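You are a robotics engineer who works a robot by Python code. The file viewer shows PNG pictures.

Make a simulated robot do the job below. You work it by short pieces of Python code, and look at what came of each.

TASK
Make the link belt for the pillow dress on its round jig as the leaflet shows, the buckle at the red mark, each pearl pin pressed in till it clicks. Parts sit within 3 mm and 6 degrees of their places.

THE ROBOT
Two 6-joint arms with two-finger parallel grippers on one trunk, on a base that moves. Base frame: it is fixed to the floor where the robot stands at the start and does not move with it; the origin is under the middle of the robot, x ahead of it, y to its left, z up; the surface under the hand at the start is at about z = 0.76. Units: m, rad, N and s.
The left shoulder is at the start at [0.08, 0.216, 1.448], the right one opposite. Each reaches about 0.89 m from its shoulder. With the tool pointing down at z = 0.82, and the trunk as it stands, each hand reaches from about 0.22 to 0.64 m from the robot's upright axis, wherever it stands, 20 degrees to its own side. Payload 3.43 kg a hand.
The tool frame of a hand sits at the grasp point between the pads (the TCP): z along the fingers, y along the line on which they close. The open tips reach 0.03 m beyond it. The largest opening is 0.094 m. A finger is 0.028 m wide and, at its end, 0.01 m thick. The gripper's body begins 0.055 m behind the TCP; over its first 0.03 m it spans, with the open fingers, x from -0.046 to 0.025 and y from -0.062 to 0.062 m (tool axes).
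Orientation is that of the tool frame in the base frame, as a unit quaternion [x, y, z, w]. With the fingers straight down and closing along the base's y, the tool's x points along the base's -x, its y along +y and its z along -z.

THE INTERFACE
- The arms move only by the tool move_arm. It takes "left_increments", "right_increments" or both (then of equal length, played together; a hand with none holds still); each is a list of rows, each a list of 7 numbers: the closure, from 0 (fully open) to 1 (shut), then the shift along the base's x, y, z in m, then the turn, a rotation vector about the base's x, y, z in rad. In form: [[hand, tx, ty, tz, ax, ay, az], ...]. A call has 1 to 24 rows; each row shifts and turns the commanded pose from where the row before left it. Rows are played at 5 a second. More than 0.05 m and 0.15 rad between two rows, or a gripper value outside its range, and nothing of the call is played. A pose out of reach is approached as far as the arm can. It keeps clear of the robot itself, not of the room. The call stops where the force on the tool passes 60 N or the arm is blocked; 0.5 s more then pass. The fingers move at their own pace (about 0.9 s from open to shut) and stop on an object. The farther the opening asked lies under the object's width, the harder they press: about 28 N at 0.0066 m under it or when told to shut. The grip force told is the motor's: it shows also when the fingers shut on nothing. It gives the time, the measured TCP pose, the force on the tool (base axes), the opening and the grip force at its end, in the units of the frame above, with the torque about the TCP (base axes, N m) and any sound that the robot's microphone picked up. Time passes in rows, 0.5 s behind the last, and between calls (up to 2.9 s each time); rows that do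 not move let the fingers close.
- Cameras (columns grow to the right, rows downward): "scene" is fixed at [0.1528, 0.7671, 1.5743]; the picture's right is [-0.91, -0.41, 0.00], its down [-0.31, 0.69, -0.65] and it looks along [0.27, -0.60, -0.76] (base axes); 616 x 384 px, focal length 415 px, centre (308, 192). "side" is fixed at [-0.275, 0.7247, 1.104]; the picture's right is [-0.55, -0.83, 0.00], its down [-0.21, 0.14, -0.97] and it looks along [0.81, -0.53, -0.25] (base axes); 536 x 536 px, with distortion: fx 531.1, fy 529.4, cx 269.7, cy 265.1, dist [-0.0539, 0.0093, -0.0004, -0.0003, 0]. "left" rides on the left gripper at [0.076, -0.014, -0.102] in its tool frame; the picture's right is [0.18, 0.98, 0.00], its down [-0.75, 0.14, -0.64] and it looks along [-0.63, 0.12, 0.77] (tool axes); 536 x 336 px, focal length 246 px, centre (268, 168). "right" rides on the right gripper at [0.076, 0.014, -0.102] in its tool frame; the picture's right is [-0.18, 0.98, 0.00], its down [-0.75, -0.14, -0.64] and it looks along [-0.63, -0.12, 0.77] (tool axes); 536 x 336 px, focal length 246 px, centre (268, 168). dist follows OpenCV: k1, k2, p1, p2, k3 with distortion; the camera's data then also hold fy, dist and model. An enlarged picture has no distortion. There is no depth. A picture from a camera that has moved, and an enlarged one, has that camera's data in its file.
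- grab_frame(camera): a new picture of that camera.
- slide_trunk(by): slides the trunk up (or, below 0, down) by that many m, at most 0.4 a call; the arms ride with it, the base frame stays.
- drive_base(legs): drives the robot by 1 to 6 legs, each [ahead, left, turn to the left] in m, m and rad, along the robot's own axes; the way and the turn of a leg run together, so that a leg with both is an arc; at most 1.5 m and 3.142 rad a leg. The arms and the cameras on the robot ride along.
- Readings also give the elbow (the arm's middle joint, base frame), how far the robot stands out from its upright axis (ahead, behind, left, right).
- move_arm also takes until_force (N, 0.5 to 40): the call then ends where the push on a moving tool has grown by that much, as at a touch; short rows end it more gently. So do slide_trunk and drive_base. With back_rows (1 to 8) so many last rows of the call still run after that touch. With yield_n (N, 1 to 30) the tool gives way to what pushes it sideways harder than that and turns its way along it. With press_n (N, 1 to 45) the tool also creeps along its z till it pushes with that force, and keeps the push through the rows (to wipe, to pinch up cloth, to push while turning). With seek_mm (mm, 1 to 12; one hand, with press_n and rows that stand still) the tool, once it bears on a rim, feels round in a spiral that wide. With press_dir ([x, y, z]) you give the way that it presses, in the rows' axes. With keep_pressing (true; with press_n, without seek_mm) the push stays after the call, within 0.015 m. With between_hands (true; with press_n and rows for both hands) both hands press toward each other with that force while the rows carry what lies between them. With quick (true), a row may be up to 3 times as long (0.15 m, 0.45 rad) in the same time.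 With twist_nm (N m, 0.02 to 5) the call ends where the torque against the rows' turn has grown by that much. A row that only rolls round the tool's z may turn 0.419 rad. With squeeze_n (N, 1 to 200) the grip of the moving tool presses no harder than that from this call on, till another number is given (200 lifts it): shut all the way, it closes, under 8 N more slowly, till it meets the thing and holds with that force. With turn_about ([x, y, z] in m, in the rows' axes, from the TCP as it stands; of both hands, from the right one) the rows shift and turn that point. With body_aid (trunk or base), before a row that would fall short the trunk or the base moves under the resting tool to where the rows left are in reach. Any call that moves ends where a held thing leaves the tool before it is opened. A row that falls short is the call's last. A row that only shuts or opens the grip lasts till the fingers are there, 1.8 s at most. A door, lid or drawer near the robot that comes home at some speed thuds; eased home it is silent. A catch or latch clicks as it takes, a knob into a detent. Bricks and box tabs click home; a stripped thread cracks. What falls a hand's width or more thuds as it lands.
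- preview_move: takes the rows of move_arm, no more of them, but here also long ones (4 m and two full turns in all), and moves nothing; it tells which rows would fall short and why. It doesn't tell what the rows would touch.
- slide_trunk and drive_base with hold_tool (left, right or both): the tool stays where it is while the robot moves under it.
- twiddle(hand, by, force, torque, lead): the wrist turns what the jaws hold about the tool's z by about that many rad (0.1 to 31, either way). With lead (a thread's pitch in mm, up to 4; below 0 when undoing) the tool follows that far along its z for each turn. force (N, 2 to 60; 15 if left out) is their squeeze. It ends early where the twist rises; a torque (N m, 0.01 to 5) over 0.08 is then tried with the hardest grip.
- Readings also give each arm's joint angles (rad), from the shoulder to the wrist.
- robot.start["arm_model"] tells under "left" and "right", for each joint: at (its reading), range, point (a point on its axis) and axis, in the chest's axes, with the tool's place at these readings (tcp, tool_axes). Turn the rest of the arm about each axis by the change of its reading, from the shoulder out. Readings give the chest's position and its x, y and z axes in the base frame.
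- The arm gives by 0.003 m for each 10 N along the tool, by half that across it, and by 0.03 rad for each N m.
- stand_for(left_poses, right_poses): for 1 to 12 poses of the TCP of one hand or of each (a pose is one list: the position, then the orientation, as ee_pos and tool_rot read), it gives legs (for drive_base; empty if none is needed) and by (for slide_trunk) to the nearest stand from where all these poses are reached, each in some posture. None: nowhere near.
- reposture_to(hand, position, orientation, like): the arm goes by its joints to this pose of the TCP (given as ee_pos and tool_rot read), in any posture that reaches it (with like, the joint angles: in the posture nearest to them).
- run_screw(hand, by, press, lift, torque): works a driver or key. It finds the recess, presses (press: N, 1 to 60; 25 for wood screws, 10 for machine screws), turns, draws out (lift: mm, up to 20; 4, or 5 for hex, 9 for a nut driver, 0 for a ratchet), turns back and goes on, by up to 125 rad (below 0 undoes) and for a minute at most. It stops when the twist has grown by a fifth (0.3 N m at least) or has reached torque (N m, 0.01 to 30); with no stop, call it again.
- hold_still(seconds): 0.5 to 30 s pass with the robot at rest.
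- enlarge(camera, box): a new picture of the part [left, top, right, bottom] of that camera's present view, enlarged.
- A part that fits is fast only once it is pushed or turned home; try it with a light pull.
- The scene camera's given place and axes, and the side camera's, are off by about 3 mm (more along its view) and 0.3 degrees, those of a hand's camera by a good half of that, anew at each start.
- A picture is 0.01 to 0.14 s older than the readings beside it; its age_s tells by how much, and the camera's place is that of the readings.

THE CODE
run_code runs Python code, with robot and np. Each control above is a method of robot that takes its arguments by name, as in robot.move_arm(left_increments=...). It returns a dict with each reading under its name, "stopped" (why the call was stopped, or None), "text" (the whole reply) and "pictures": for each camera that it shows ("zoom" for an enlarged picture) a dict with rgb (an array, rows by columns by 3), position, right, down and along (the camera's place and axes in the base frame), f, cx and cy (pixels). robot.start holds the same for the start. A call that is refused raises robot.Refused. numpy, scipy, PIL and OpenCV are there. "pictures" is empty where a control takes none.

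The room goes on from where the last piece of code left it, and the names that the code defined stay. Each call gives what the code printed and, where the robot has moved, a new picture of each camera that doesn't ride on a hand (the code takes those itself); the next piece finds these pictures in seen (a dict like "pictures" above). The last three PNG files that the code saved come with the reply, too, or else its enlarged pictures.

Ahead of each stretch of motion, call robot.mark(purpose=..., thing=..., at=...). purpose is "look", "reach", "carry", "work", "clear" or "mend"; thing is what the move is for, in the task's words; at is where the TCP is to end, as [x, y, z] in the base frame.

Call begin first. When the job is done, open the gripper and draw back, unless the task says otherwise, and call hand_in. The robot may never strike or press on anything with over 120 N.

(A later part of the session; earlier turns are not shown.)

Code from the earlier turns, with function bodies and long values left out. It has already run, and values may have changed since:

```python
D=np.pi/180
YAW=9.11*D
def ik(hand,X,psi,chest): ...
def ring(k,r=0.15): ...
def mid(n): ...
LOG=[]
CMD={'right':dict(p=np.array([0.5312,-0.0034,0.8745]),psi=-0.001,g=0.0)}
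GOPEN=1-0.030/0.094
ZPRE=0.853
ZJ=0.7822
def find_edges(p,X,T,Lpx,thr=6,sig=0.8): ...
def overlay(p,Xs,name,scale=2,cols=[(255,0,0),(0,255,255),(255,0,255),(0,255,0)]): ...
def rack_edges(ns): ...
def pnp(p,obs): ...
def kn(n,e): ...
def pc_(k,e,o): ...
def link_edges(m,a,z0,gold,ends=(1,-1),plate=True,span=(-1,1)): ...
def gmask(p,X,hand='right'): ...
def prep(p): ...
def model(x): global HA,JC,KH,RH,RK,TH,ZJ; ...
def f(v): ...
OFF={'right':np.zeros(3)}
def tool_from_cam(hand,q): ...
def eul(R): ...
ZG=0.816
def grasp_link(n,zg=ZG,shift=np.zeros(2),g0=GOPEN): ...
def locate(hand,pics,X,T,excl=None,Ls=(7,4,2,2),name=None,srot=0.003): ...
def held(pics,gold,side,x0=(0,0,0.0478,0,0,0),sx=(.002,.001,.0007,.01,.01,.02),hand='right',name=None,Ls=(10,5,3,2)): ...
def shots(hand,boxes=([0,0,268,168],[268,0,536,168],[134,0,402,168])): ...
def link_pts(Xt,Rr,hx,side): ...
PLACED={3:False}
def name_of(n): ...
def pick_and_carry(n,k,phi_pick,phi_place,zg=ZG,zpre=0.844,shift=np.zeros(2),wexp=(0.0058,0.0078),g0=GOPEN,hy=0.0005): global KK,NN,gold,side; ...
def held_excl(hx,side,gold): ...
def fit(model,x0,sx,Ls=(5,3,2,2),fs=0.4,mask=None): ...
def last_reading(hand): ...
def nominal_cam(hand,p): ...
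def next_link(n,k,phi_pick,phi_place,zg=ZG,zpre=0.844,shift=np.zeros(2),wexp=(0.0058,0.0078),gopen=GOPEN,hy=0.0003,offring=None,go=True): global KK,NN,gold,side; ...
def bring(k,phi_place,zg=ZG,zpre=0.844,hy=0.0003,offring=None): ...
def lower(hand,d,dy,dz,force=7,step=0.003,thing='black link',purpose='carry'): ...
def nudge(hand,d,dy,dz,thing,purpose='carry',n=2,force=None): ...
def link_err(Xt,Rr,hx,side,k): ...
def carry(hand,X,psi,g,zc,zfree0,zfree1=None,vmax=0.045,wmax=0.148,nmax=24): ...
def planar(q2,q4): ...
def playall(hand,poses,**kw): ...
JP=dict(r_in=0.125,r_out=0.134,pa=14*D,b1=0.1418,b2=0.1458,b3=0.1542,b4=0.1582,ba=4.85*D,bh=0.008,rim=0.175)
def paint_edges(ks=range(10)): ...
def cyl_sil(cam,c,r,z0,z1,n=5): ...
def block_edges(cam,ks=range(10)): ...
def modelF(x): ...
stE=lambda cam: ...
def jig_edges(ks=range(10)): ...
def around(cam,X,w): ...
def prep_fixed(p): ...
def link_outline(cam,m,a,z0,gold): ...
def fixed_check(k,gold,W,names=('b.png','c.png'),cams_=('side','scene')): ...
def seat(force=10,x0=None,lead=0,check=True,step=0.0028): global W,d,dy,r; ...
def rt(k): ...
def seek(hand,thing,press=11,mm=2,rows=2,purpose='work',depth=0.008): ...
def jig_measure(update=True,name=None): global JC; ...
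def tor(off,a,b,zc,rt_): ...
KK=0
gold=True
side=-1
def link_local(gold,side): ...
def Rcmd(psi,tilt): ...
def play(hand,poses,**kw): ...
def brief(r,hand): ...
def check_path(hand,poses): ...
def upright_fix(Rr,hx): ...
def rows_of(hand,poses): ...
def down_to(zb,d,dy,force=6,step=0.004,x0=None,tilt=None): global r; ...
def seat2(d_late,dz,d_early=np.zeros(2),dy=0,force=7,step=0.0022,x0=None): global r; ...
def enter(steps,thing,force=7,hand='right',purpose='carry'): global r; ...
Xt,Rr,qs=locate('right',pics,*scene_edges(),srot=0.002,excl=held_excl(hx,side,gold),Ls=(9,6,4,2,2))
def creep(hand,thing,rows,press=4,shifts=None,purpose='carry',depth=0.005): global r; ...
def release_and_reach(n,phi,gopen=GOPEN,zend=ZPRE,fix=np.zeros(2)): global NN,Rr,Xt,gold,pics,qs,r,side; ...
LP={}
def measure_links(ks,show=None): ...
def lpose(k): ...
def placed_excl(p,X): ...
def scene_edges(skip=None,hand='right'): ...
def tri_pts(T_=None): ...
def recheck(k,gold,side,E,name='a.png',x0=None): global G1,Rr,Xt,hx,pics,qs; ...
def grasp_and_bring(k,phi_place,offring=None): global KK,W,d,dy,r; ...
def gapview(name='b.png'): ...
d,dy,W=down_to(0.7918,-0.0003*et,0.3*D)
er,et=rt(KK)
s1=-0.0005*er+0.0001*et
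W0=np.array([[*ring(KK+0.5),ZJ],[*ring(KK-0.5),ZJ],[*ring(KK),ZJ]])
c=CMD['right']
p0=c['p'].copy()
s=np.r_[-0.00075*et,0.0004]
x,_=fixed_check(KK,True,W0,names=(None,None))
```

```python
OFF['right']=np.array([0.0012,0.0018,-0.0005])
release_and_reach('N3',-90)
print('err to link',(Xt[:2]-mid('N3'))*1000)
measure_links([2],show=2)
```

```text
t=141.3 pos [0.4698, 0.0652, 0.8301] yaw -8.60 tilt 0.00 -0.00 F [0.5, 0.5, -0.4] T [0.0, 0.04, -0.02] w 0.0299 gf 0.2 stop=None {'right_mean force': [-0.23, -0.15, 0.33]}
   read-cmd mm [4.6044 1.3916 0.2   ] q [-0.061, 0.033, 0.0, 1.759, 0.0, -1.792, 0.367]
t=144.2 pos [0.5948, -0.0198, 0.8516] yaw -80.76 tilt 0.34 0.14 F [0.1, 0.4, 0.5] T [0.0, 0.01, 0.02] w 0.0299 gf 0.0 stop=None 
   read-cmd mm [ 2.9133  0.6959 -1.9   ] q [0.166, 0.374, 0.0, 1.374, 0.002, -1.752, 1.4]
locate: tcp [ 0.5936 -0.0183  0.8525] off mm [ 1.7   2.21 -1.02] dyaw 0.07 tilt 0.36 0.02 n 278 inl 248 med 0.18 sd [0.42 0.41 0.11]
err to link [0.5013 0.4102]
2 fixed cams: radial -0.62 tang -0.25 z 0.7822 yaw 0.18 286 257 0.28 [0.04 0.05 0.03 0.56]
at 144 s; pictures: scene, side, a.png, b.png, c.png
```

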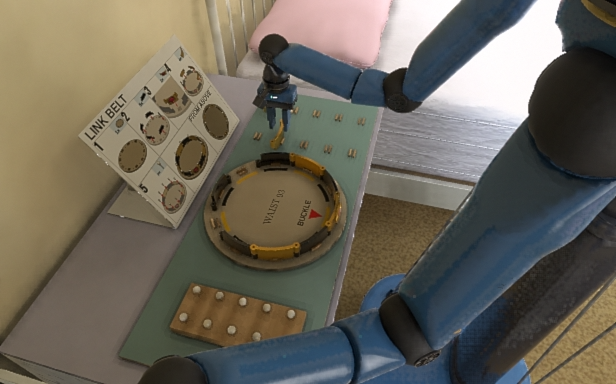

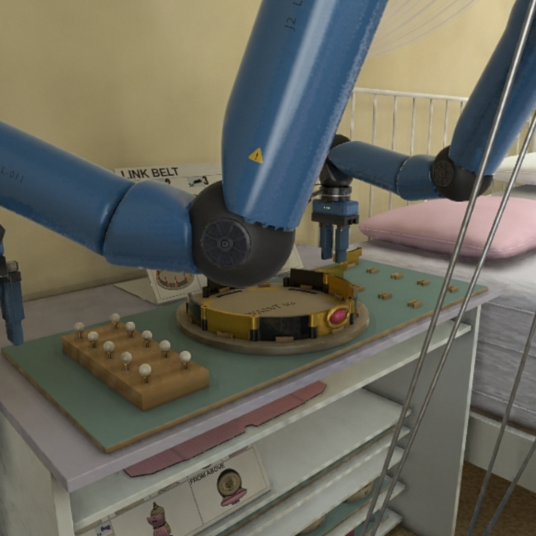

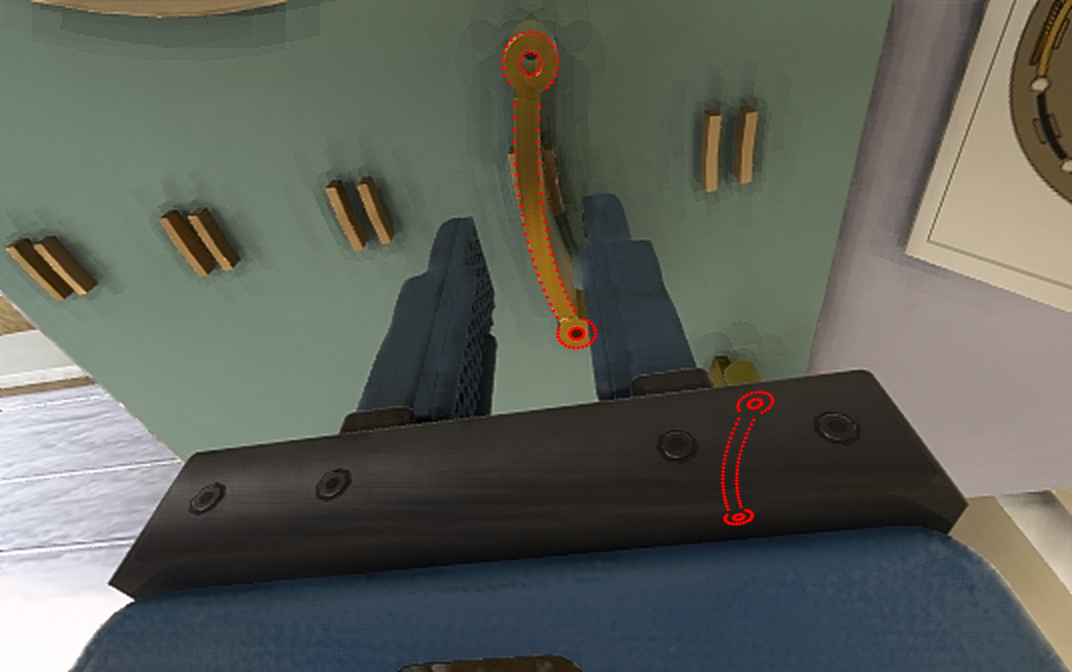

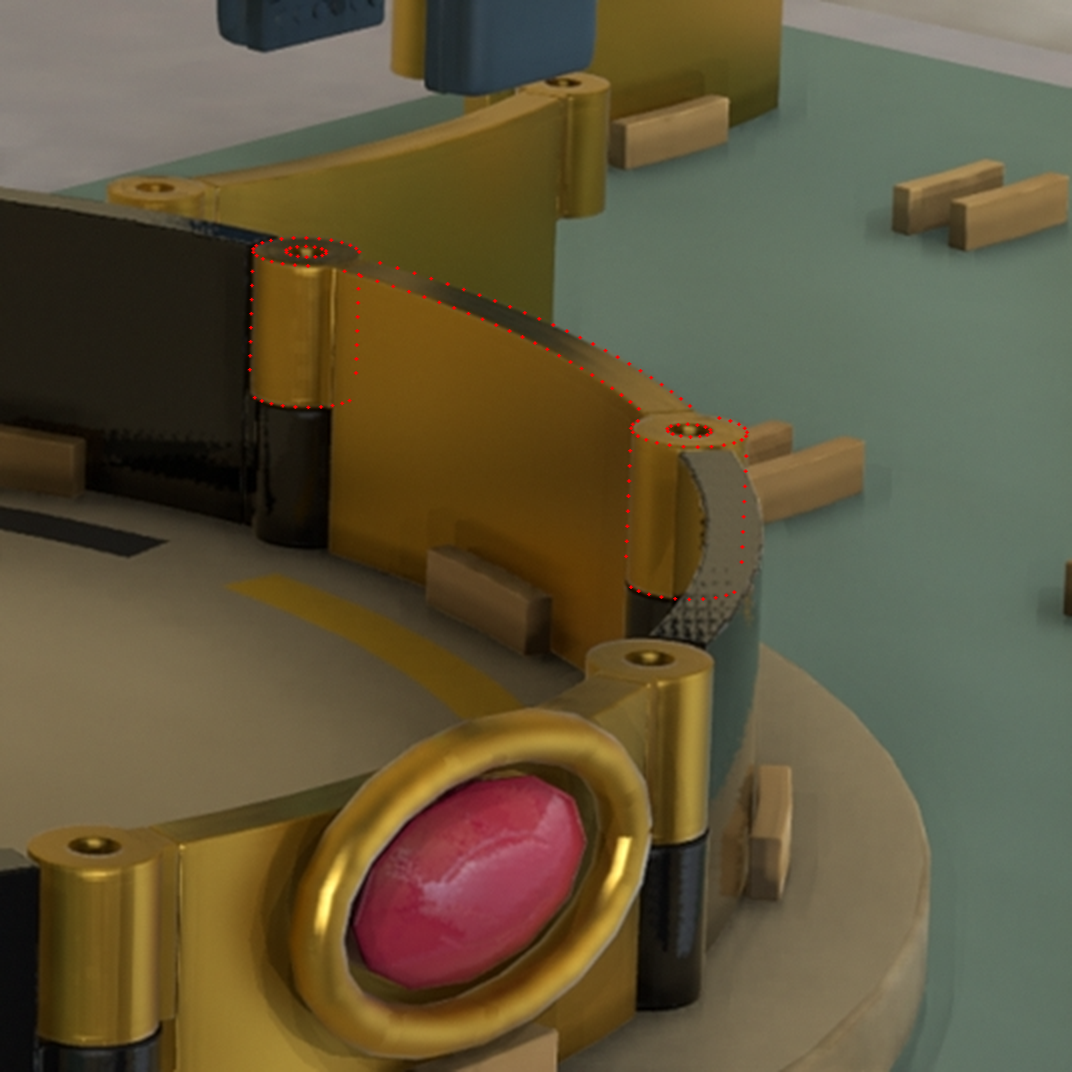

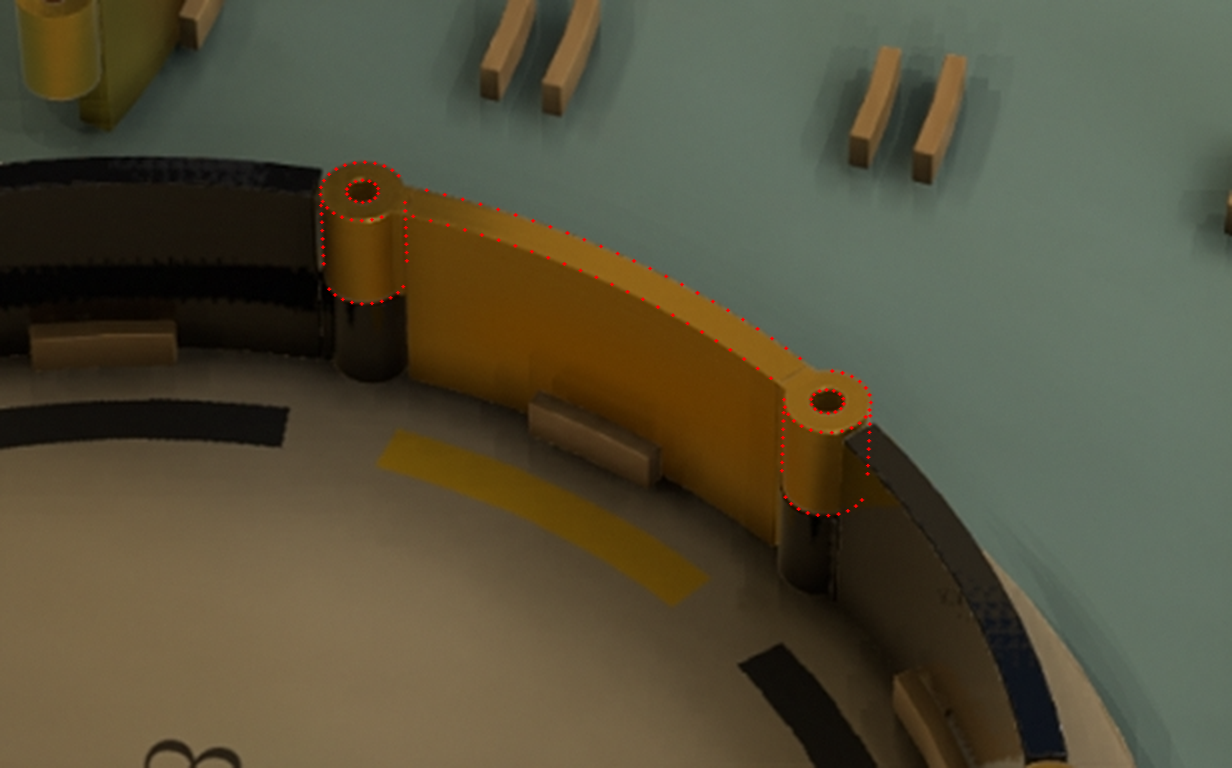

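```python
grasp_and_bring(4,54,offring=[0,0.0005,0])
xf,df=fixed_check(KK,gold,W)
```

```text
t=146.1 pos [0.5953, -0.0199, 0.8158] yaw -81.24 tilt 0.25 0.06 F [1.7, -0.3, 0.5] T [0.01, -0.08, -0.02] w 0.0066 gf 28.2 stop=None 
   read-cmd mm [ 3.6184  0.9586 -1.2216] q [0.168, 0.374, 0.0, 1.262, 0.002, -1.637, 1.405]
t=151.3 pos [0.6248, 0.1456, 0.8553] yaw 63.09 tilt -0.22 -0.14 F [-0.2, -0.1, 0.3] T [-0.01, 0.02, 0.03] w 0.0065 gf 27.5 stop=None 
   read-cmd mm [ 2.9094  2.7811 -1.7216] q [-0.145, 0.543, 0.0, 1.112, -0.003, -1.653, -0.801]
[-0.145, 0.543, 0.0, 1.112, -0.003, -1.653, -0.801] [[0.988, 0.1547, -0.0004], [-0.1547, 0.988, 0.0], [0.0003, 0.0001, 1.0]]
held: mm [ 0.2  -0.48 47.55] deg [ 0.    0.01 -0.01] n 92 inl 48 med 0.66 sd [0.05 0.07 0.17] [0.06 0.06 0.09]
locate: tcp [0.6233 0.1446 0.8554] off mm [ 1.44  1.73 -1.6 ] dyaw 0.04 tilt -0.19 -0.07 n 429 inl 390 med 0.20 sd [0.1  0.31 0.1 ]
lean fix deg [0.08 0.19]
err mm (radial,tang) near [ 0.57 -1.17] far [ 0.56 -1.18] mid [ 0.56 -1.17] ; turn needed -0.01 deg; bottom z [0.8078 0.8079 0.8079]
fixed cams: radial 0.22 tang -1.10 z 0.8085 yaw -0.24 168 127 0.3 [0.07 0.04 0.06 0.72]
at 151 s; pictures: scene, side, a.png, b.png, c.png
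```

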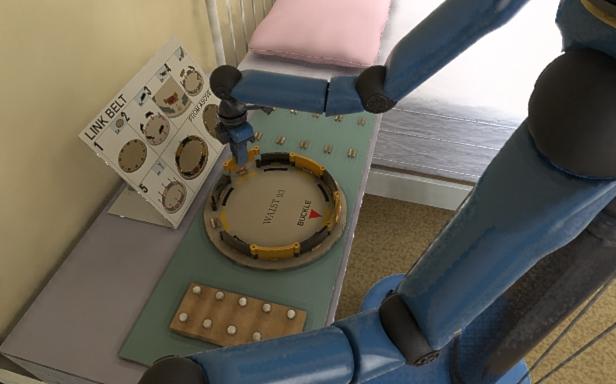

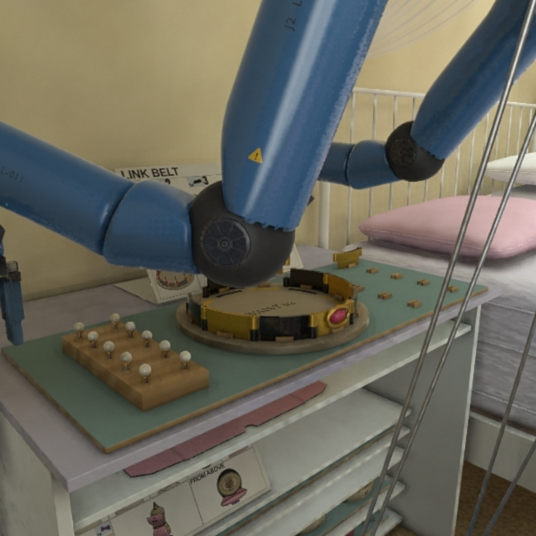

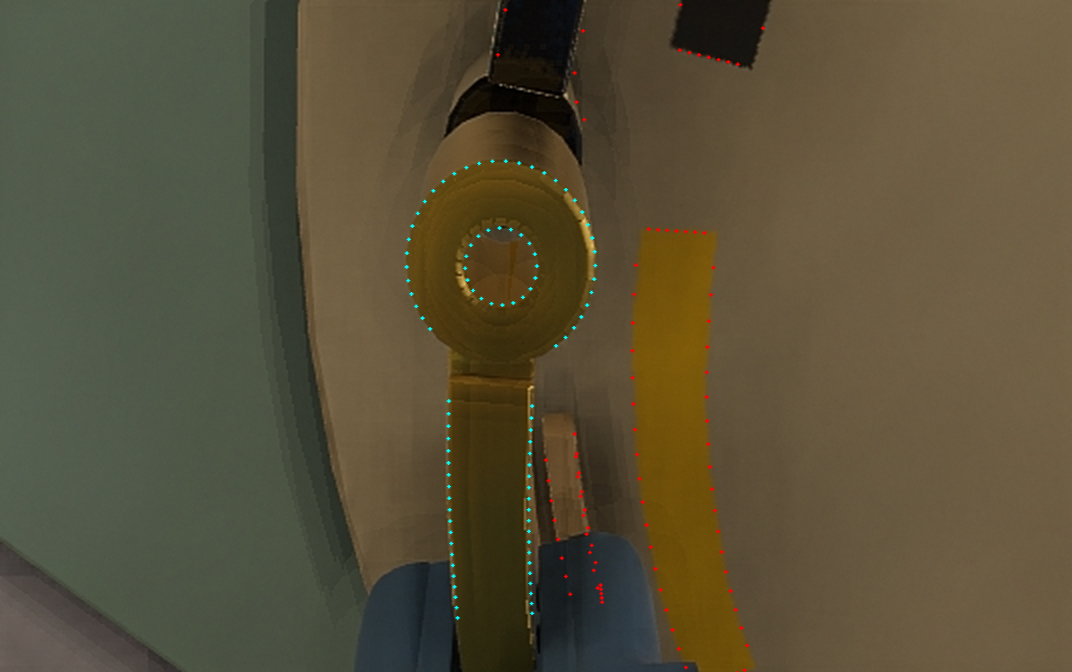

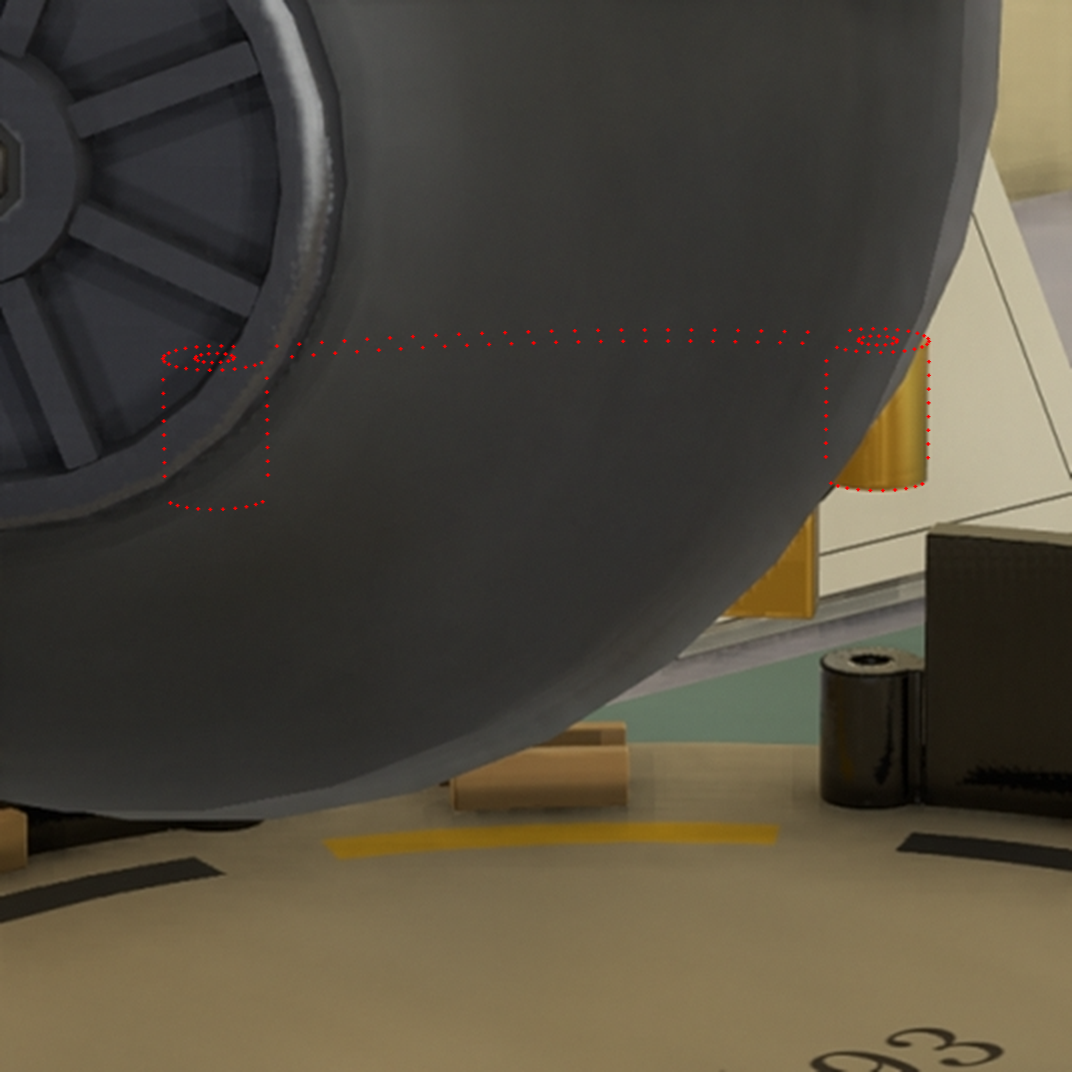

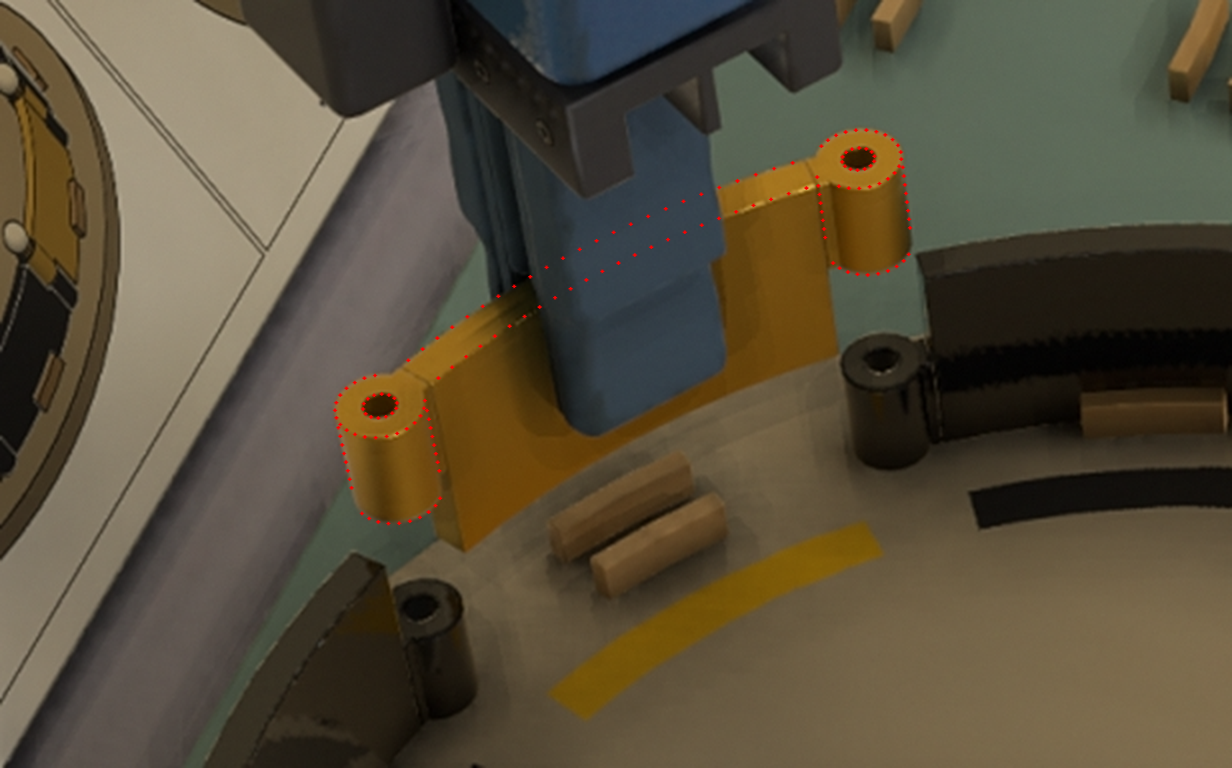

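```python
er,et=rt(KK)
d,dy,W=down_to(0.7918,-0.0008*er+0.00045*et,0.001)
gapview()
xf,df=fixed_check(KK,gold,W,names=(None,'c.png'),cams_=('side','scene'))
```

```text
t=153.0 pos [0.6232, 0.1448, 0.8406] yaw 63.09 tilt -0.22 -0.14 F [-0.1, -0.8, -0.9] T [0.01, 0.02, -0.02] w 0.0065 gf 27.7 stop=None 
   read-cmd mm [ 1.82    1.2183 -0.3473] q [-0.147, 0.545, 0.0, 1.061, -0.003, -1.604, -0.799]
held: mm [ 0.29 -0.96 47.51] deg [-0.02  0.    0.51] n 88 inl 57 med 0.42 sd [0.05 0.05 0.2 ] [0.06 0.06 0.07]
locate: tcp [0.6222 0.1455 0.8397] off mm [ 0.87  1.96 -1.27] dyaw -0.01 tilt -0.13 -0.13 n 338 inl 291 med 0.23 sd [0.11 0.3  0.1 ]
lean fix deg [0.12 0.11]
err mm (radial,tang) near [-0.83 -0.87] far [-0.   -0.87] mid [-0.42 -0.94] ; turn needed 0.51 deg; bottom z [0.7922 0.7921 0.7922]
fixed cams: radial -1.82 tang -0.59 z 0.7928 yaw -0.31 188 156 0.28 [0.06 0.03 0.05 0.71]
at 153 s; pictures: scene, side, a.png, b.png, c.png
```

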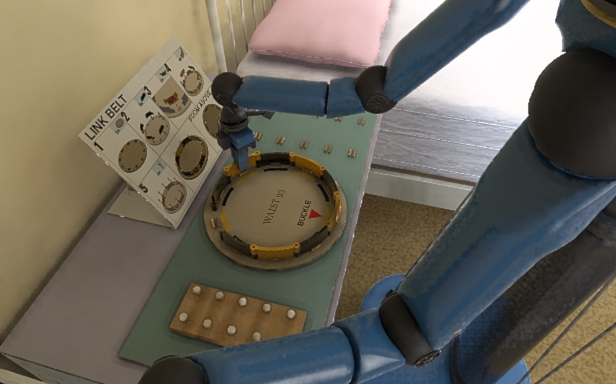

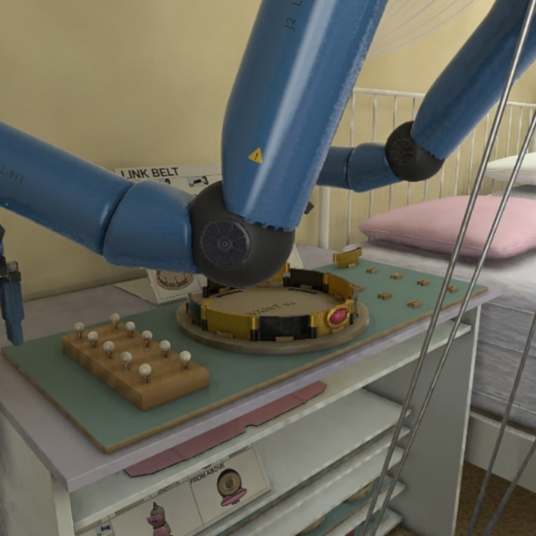

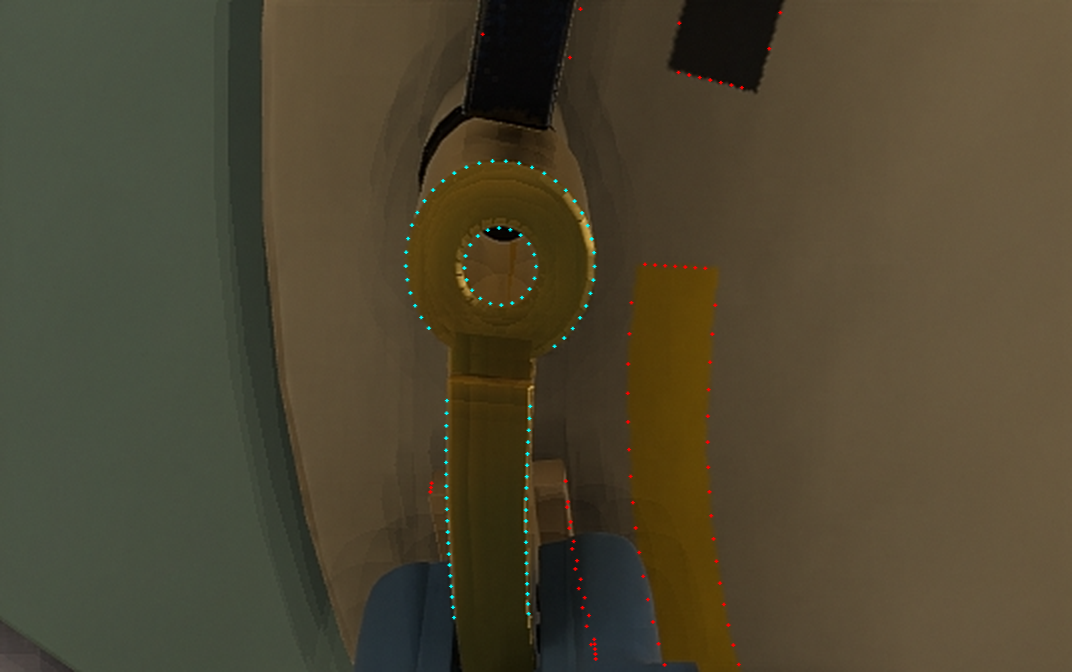

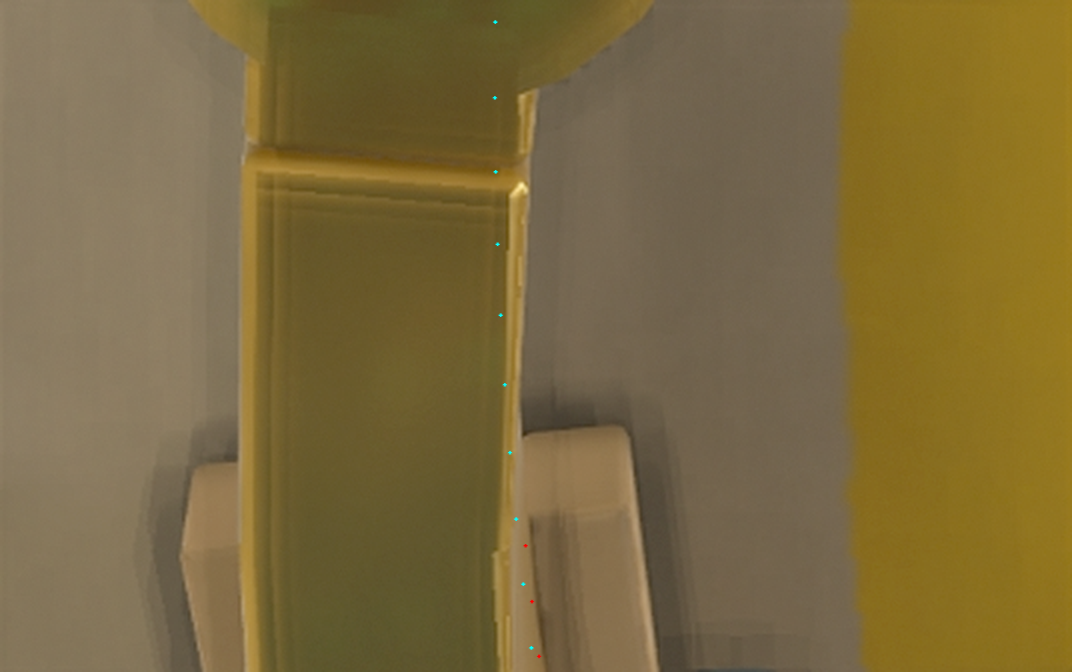

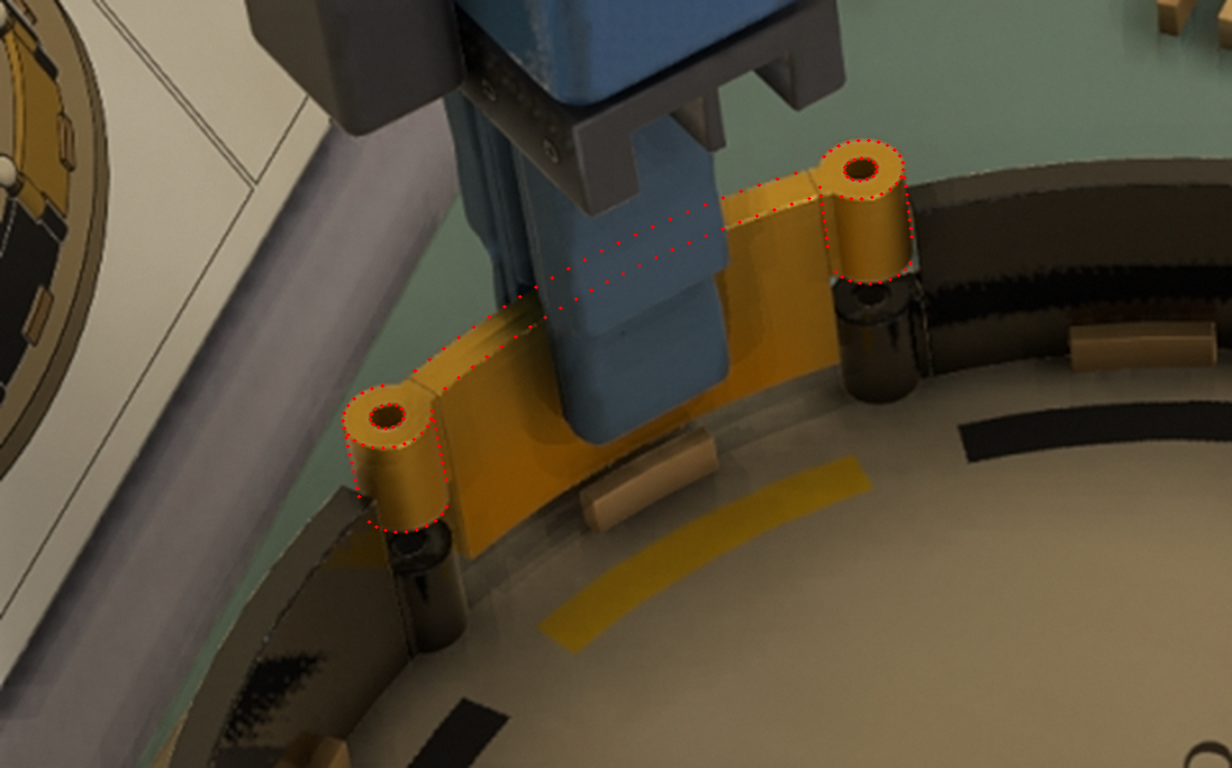

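```python
hx=np.array([0.0002,-0.00048,0.04755,0,0,0]); d,dy,W=link_err(Xt,Rr,hx,side,KK)
OFF['right']=Xt-CMD['right']['p']; s1=0.00095*er+0.0002*et
r=creep('right','gold link',14,shifts=[s1]*14,depth=0.0098)
W0=np.array([[*ring(KK+0.5),ZJ],[*ring(KK-0.5),ZJ],[*ring(KK),ZJ]])
x,_=fixed_check(KK,True,W0,names=(None,'c.png'))
```

```text
err mm (radial,tang) near [-0.88 -0.84] far [-0.88 -0.85] mid [-0.88 -0.84] ; turn needed 0.00 deg; bottom z [0.7921 0.7921 0.7921]
t=156.0 pos [0.6246, 0.146, 0.8285] yaw 63.09 tilt -0.22 -0.14 F [-1.5, -1.1, 5.0] T [0.0, 0.02, -0.01] w 0.0065 gf 27.8 stop=None {'right_mean force': [-0.8, -0.33, 1.91]}
   read-cmd mm [  2.2821   2.6689 -12.4473] q [-0.145, 0.555, 0.0, 1.009, -0.003, -1.562, -0.799]
fixed cams: radial -0.16 tang -0.43 z 0.7821 yaw -0.28 193 157 0.2 [0.05 0.03 0.04 0.66]
at 156 s; pictures: scene, side, c.png
```

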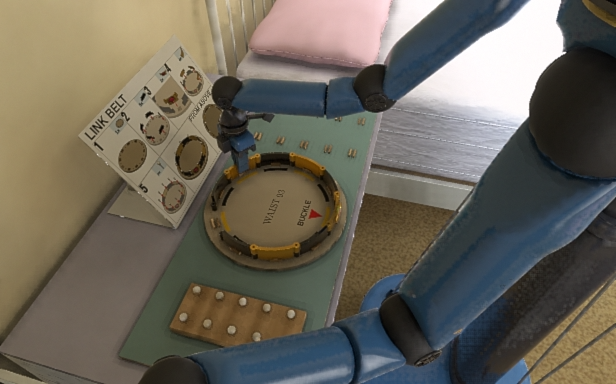

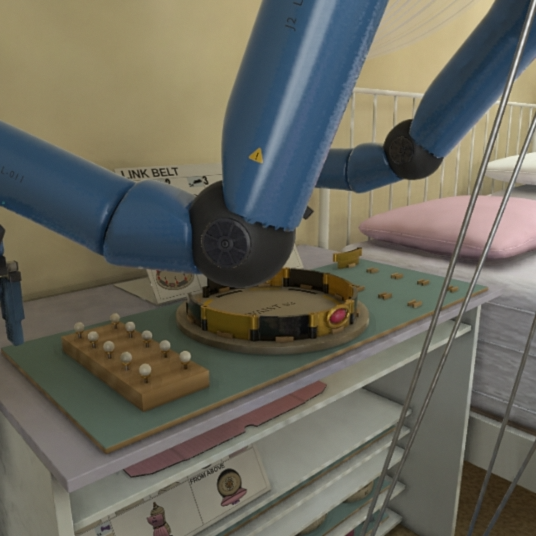

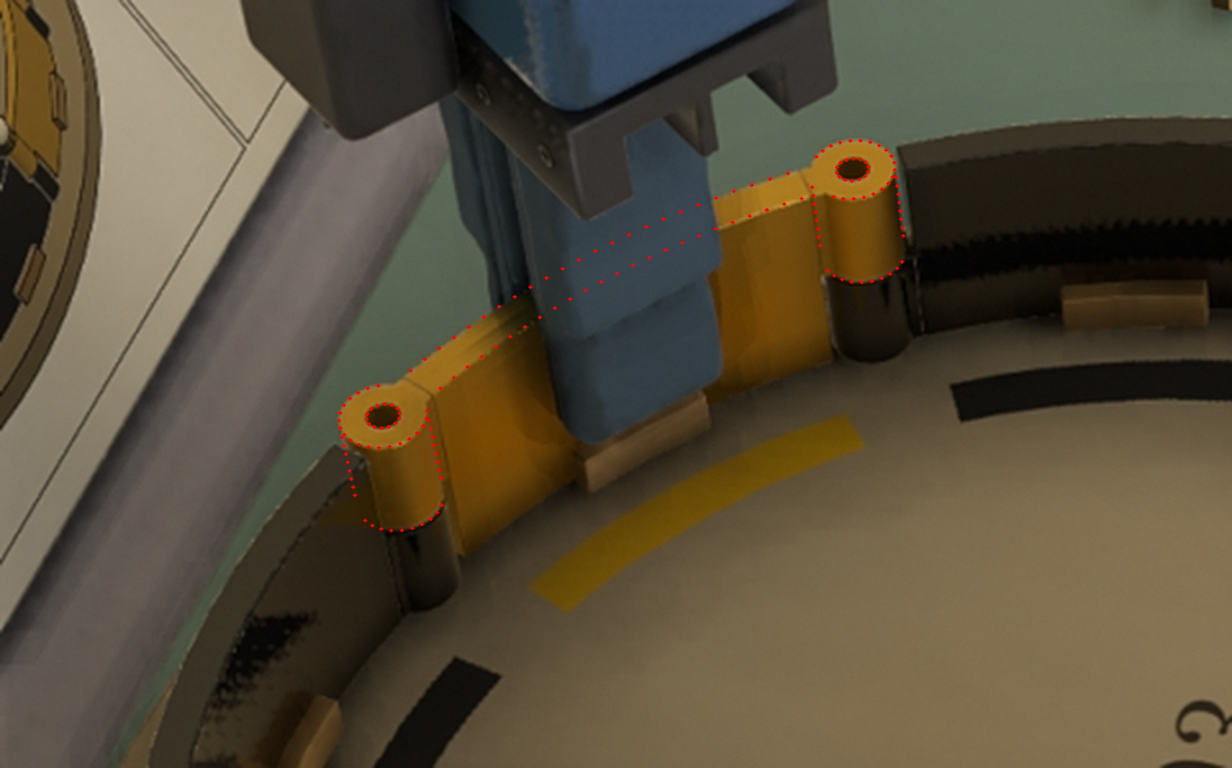

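```python
LP[4]=x
r_=LOG[-1]; Rb=np.array(r_['chest axes']).T; CH=np.array(r_['chest position']); hd=np.arctan2(Rb[1,0],Rb[0,0])
print(CH,hd, mid('F4'), ring(6))
for dz in (0,-0.015,-0.026,-0.035):
    for nm,X,phi in (('F4 pre',np.r_[mid('F4'),0.853],90),('F4',np.r_[mid('F4'),0.816],90),('k6 pre',np.r_[ring(6),0.856],-54),('k6',np.r_[ring(6),0.828],-54)):
        q,e,_=ik('right',Rb.T@(X-CH-[0,0,dz]),YAW+phi*D-hd,np.zeros(3)); print(dz,nm,np.round(q,2),round(e,5))
```

```text
[-0.0035  0.1872  1.3625] 0.15531783362472634 [ 0.6851 -0.1507] [0.5961 0.3193]
0 F4 pre [ 0.39  0.78  0.    0.68  0.   -1.45 -1.96] 0.00015
0 F4 [ 0.39  0.94  0.    0.24  0.   -1.17 -1.96] 0.00016
0 k6 pre [-0.44  0.76  0.    0.72  0.   -1.48  1.38] 4e-05
0 k6 [-0.44  0.82  0.    0.52  0.   -1.34  1.38] 4e-05
-0.015 F4 pre [ 0.39  0.76  0.    0.76  0.   -1.52 -1.96] 0.00015
-0.015 F4 [ 0.39  0.83  0.    0.51  0.   -1.34 -1.96] 0.00015
-0.015 k6 pre [-0.44  0.75  0.    0.79  0.   -1.54  1.38] 4e-05
-0.015 k6 [-0.44  0.78  0.    0.64  0.   -1.42  1.38] 4e-05
-0.026 F4 pre [ 0.39  0.75  0.    0.81  0.   -1.56 -1.96] 0.00014
-0.026 F4 [ 0.39  0.8   0.    0.6   0.   -1.4  -1.96] 0.00015
-0.026 k6 pre [-0.44  0.74  0.    0.84  0.   -1.58  1.38] 4e-05
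-0.026 k6 [-0.44  0.77  0.    0.71  0.   -1.47  1.38] 4e-05
-0.035 F4 pre [ 0.39  0.75  0.    0.84  0.   -1.59 -1.96] 0.00014
-0.035 F4 [ 0.39  0.78  0.    0.66  0.   -1.45 -1.96] 0.00015
-0.035 k6 pre [-0.44  0.74  0.    0.87  0.   -1.61  1.38] 4e-05
-0.035 k6 [-0.44  0.76  0.    0.75  0.   -1.51  1.38] 4e-05
at 156 s; pictures: none, as the robot has not moved
```

```python
c=CMD['right']; PLACED[KK]=True
OFF['right']=np.array([0.0015,0.0012,-0.0012])
robot.mark(purpose='clear',thing='gold link',at=list(map(float,c['p']+[0,0,0.03])))
play('right',[(c['p'].copy(),c['psi'],GOPEN)])
NN='F4'; gold=True; side=-1
tgt=np.r_[mid(NN),ZPRE+0.03]-OFF['right']
poses=carry('right',tgt,YAW+90*D,GOPEN,tgt[2],0.858)
robot.mark(purpose='reach',thing='gold link',at=[*map(float,tgt[:2]),ZG])
r=playall('right',poses)
z0=r['chest position'][2]; p0=np.array(r['right_ee_pos'])
r=robot.slide_trunk(by=-0.03); LOG.append(r); brief(r,'right'); print(r['chest position'],z0,r['left_ee_pos'])
c['p'][2]-=0.03
OFF['right']=np.array(r['right_ee_pos'])-c['p']+[-0.0014,0.0003,0.0005]; print(OFF)
pics=shots('right'); Xt,Rr,qs=locate('right',pics,*scene_edges(),srot=0.003,Ls=(9,6,4,2,2)); overlay(qs[3],[scene_edges()[0]],'a.png')
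print('err to link',(Xt[:2]-mid(NN))*1000)
measure_links([4])
```

```text
t=157.7 pos [0.6249, 0.1462, 0.8282] yaw 63.09 tilt -0.06 -0.10 F [-0.1, 0.1, -1.0] T [0.01, -0.03, -0.03] w 0.0301 gf 0.1 stop=None {'right_mean force': [-0.04, 0.13, 0.39]}
   read-cmd mm [2.5821 2.8689 0.    ] q [-0.147, 0.553, 0.0, 1.012, -0.003, -1.564, -0.799]
t=160.4 pos [0.6853, -0.1495, 0.8833] yaw 99.08 tilt -0.17 -0.15 F [0.3, -0.1, 0.0] T [0.04, 0.0, 0.01] w 0.0301 gf 0.1 stop=None 
   read-cmd mm [ 1.6623  2.4364 -0.9   ] q [0.386, 0.747, 0.0, 0.838, -0.002, -1.581, -1.96]
t=161.5 pos [0.6865, -0.1496, 0.8536] yaw 98.92 tilt -0.17 -0.15 F [-0.2, 0.3, -0.4] T [-0.02, -0.04, 0.01] w 0.0301 gf 0.1 stop=None 
[-0.0034, 0.1865, 1.3312] 1.3609 [0.3385, 0.7137, 0.8719]
{'right': array([ 0.0015,  0.0026, -0.0001])}
locate: tcp [ 0.6844 -0.15    0.854 ] off mm [ 0.77  1.94 -0.23] dyaw -0.02 tilt -0.16 -0.15 n 300 inl 262 med 0.27 sd [0.43 0.45 0.12]
err to link [-0.7313  0.7377]
4 fixed cams: radial 0.76 tang -0.72 z 0.7811 yaw -0.33 161 137 0.27 [0.12 0.06 0.13 0.77]
at 161 s; pictures: scene, side, a.png
```

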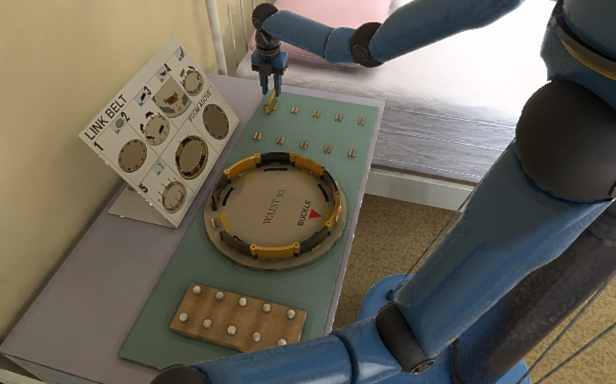

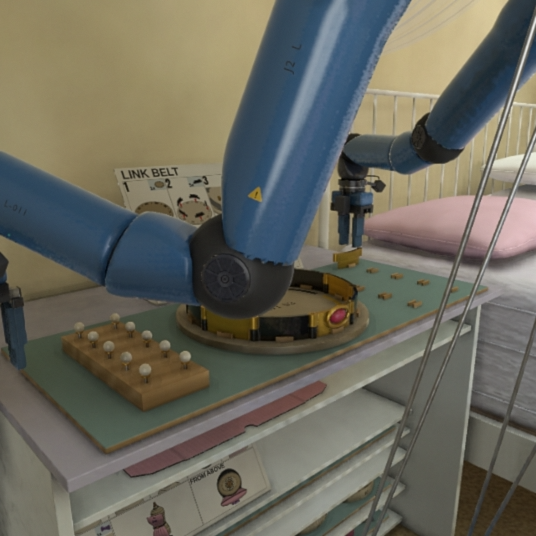

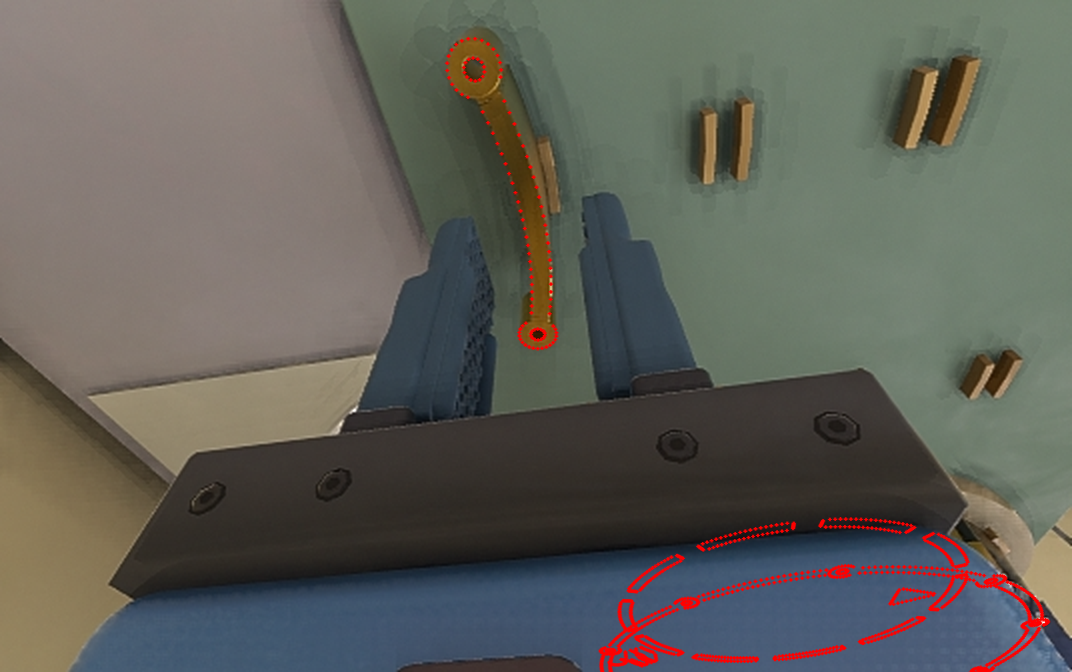

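```python
LP[4]=x
grasp_and_bring(6,-54,offring=[0,0.0003,-0.0003])
xf,df=fixed_check(KK,gold,W,names=(None,'c.png'),cams_=('scene','scene'))
```

```text
t=163.2 pos [0.6875, -0.1506, 0.8154] yaw 98.92 tilt -0.09 -0.07 F [-0.3, -0.1, 1.1] T [0.01, -0.01, -0.05] w 0.0068 gf 28.4 stop=None 
   read-cmd mm [ 2.8348  2.0267 -0.826 ] q [0.386, 0.794, 0.0, 0.628, -0.002, -1.421, -1.96]
t=168.5 pos [0.5984, 0.3193, 0.8552] yaw -45.03 tilt -0.11 -0.04 F [-0.2, 0.5, 0.0] T [0.02, 0.0, -0.02] w 0.0067 gf 27.8 stop=None 
   read-cmd mm [ 3.5234  2.616  -1.326 ] q [-0.443, 0.74, 0.0, 0.859, -0.002, -1.595, 1.384]
[-0.443, 0.74, 0.0, 0.859, -0.002, -1.595, 1.384] [[0.988, 0.1547, -0.0003], [-0.1547, 0.988, -0.0001], [0.0003, 0.0001, 1.0]]
held: mm [ 0.32 -0.06 47.72] deg [-0.05  0.01  0.09] n 99 inl 56 med 0.58 sd [0.05 0.06 0.18] [0.04 0.06 0.08]
locate: tcp [0.5969 0.32   0.8561] off mm [ 1.99  3.32 -0.39] dyaw -0.08 tilt -0.21 -0.02 n 283 inl 237 med 0.22 sd [0.15 0.2  0.17]
lean fix deg [-0.02  0.24]
err mm (radial,tang) near [1.58 0.12] far [1.24 0.12] mid [1.41 0.09] ; turn needed 0.21 deg; bottom z [0.8083 0.8085 0.8084]
fixed cams: radial 0.77 tang -0.33 z 0.8074 yaw -0.65 155 96 0.39 [0.03 0.59 0.73 0.77]
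at 168 s; pictures: scene, side, a.png, c.png
```

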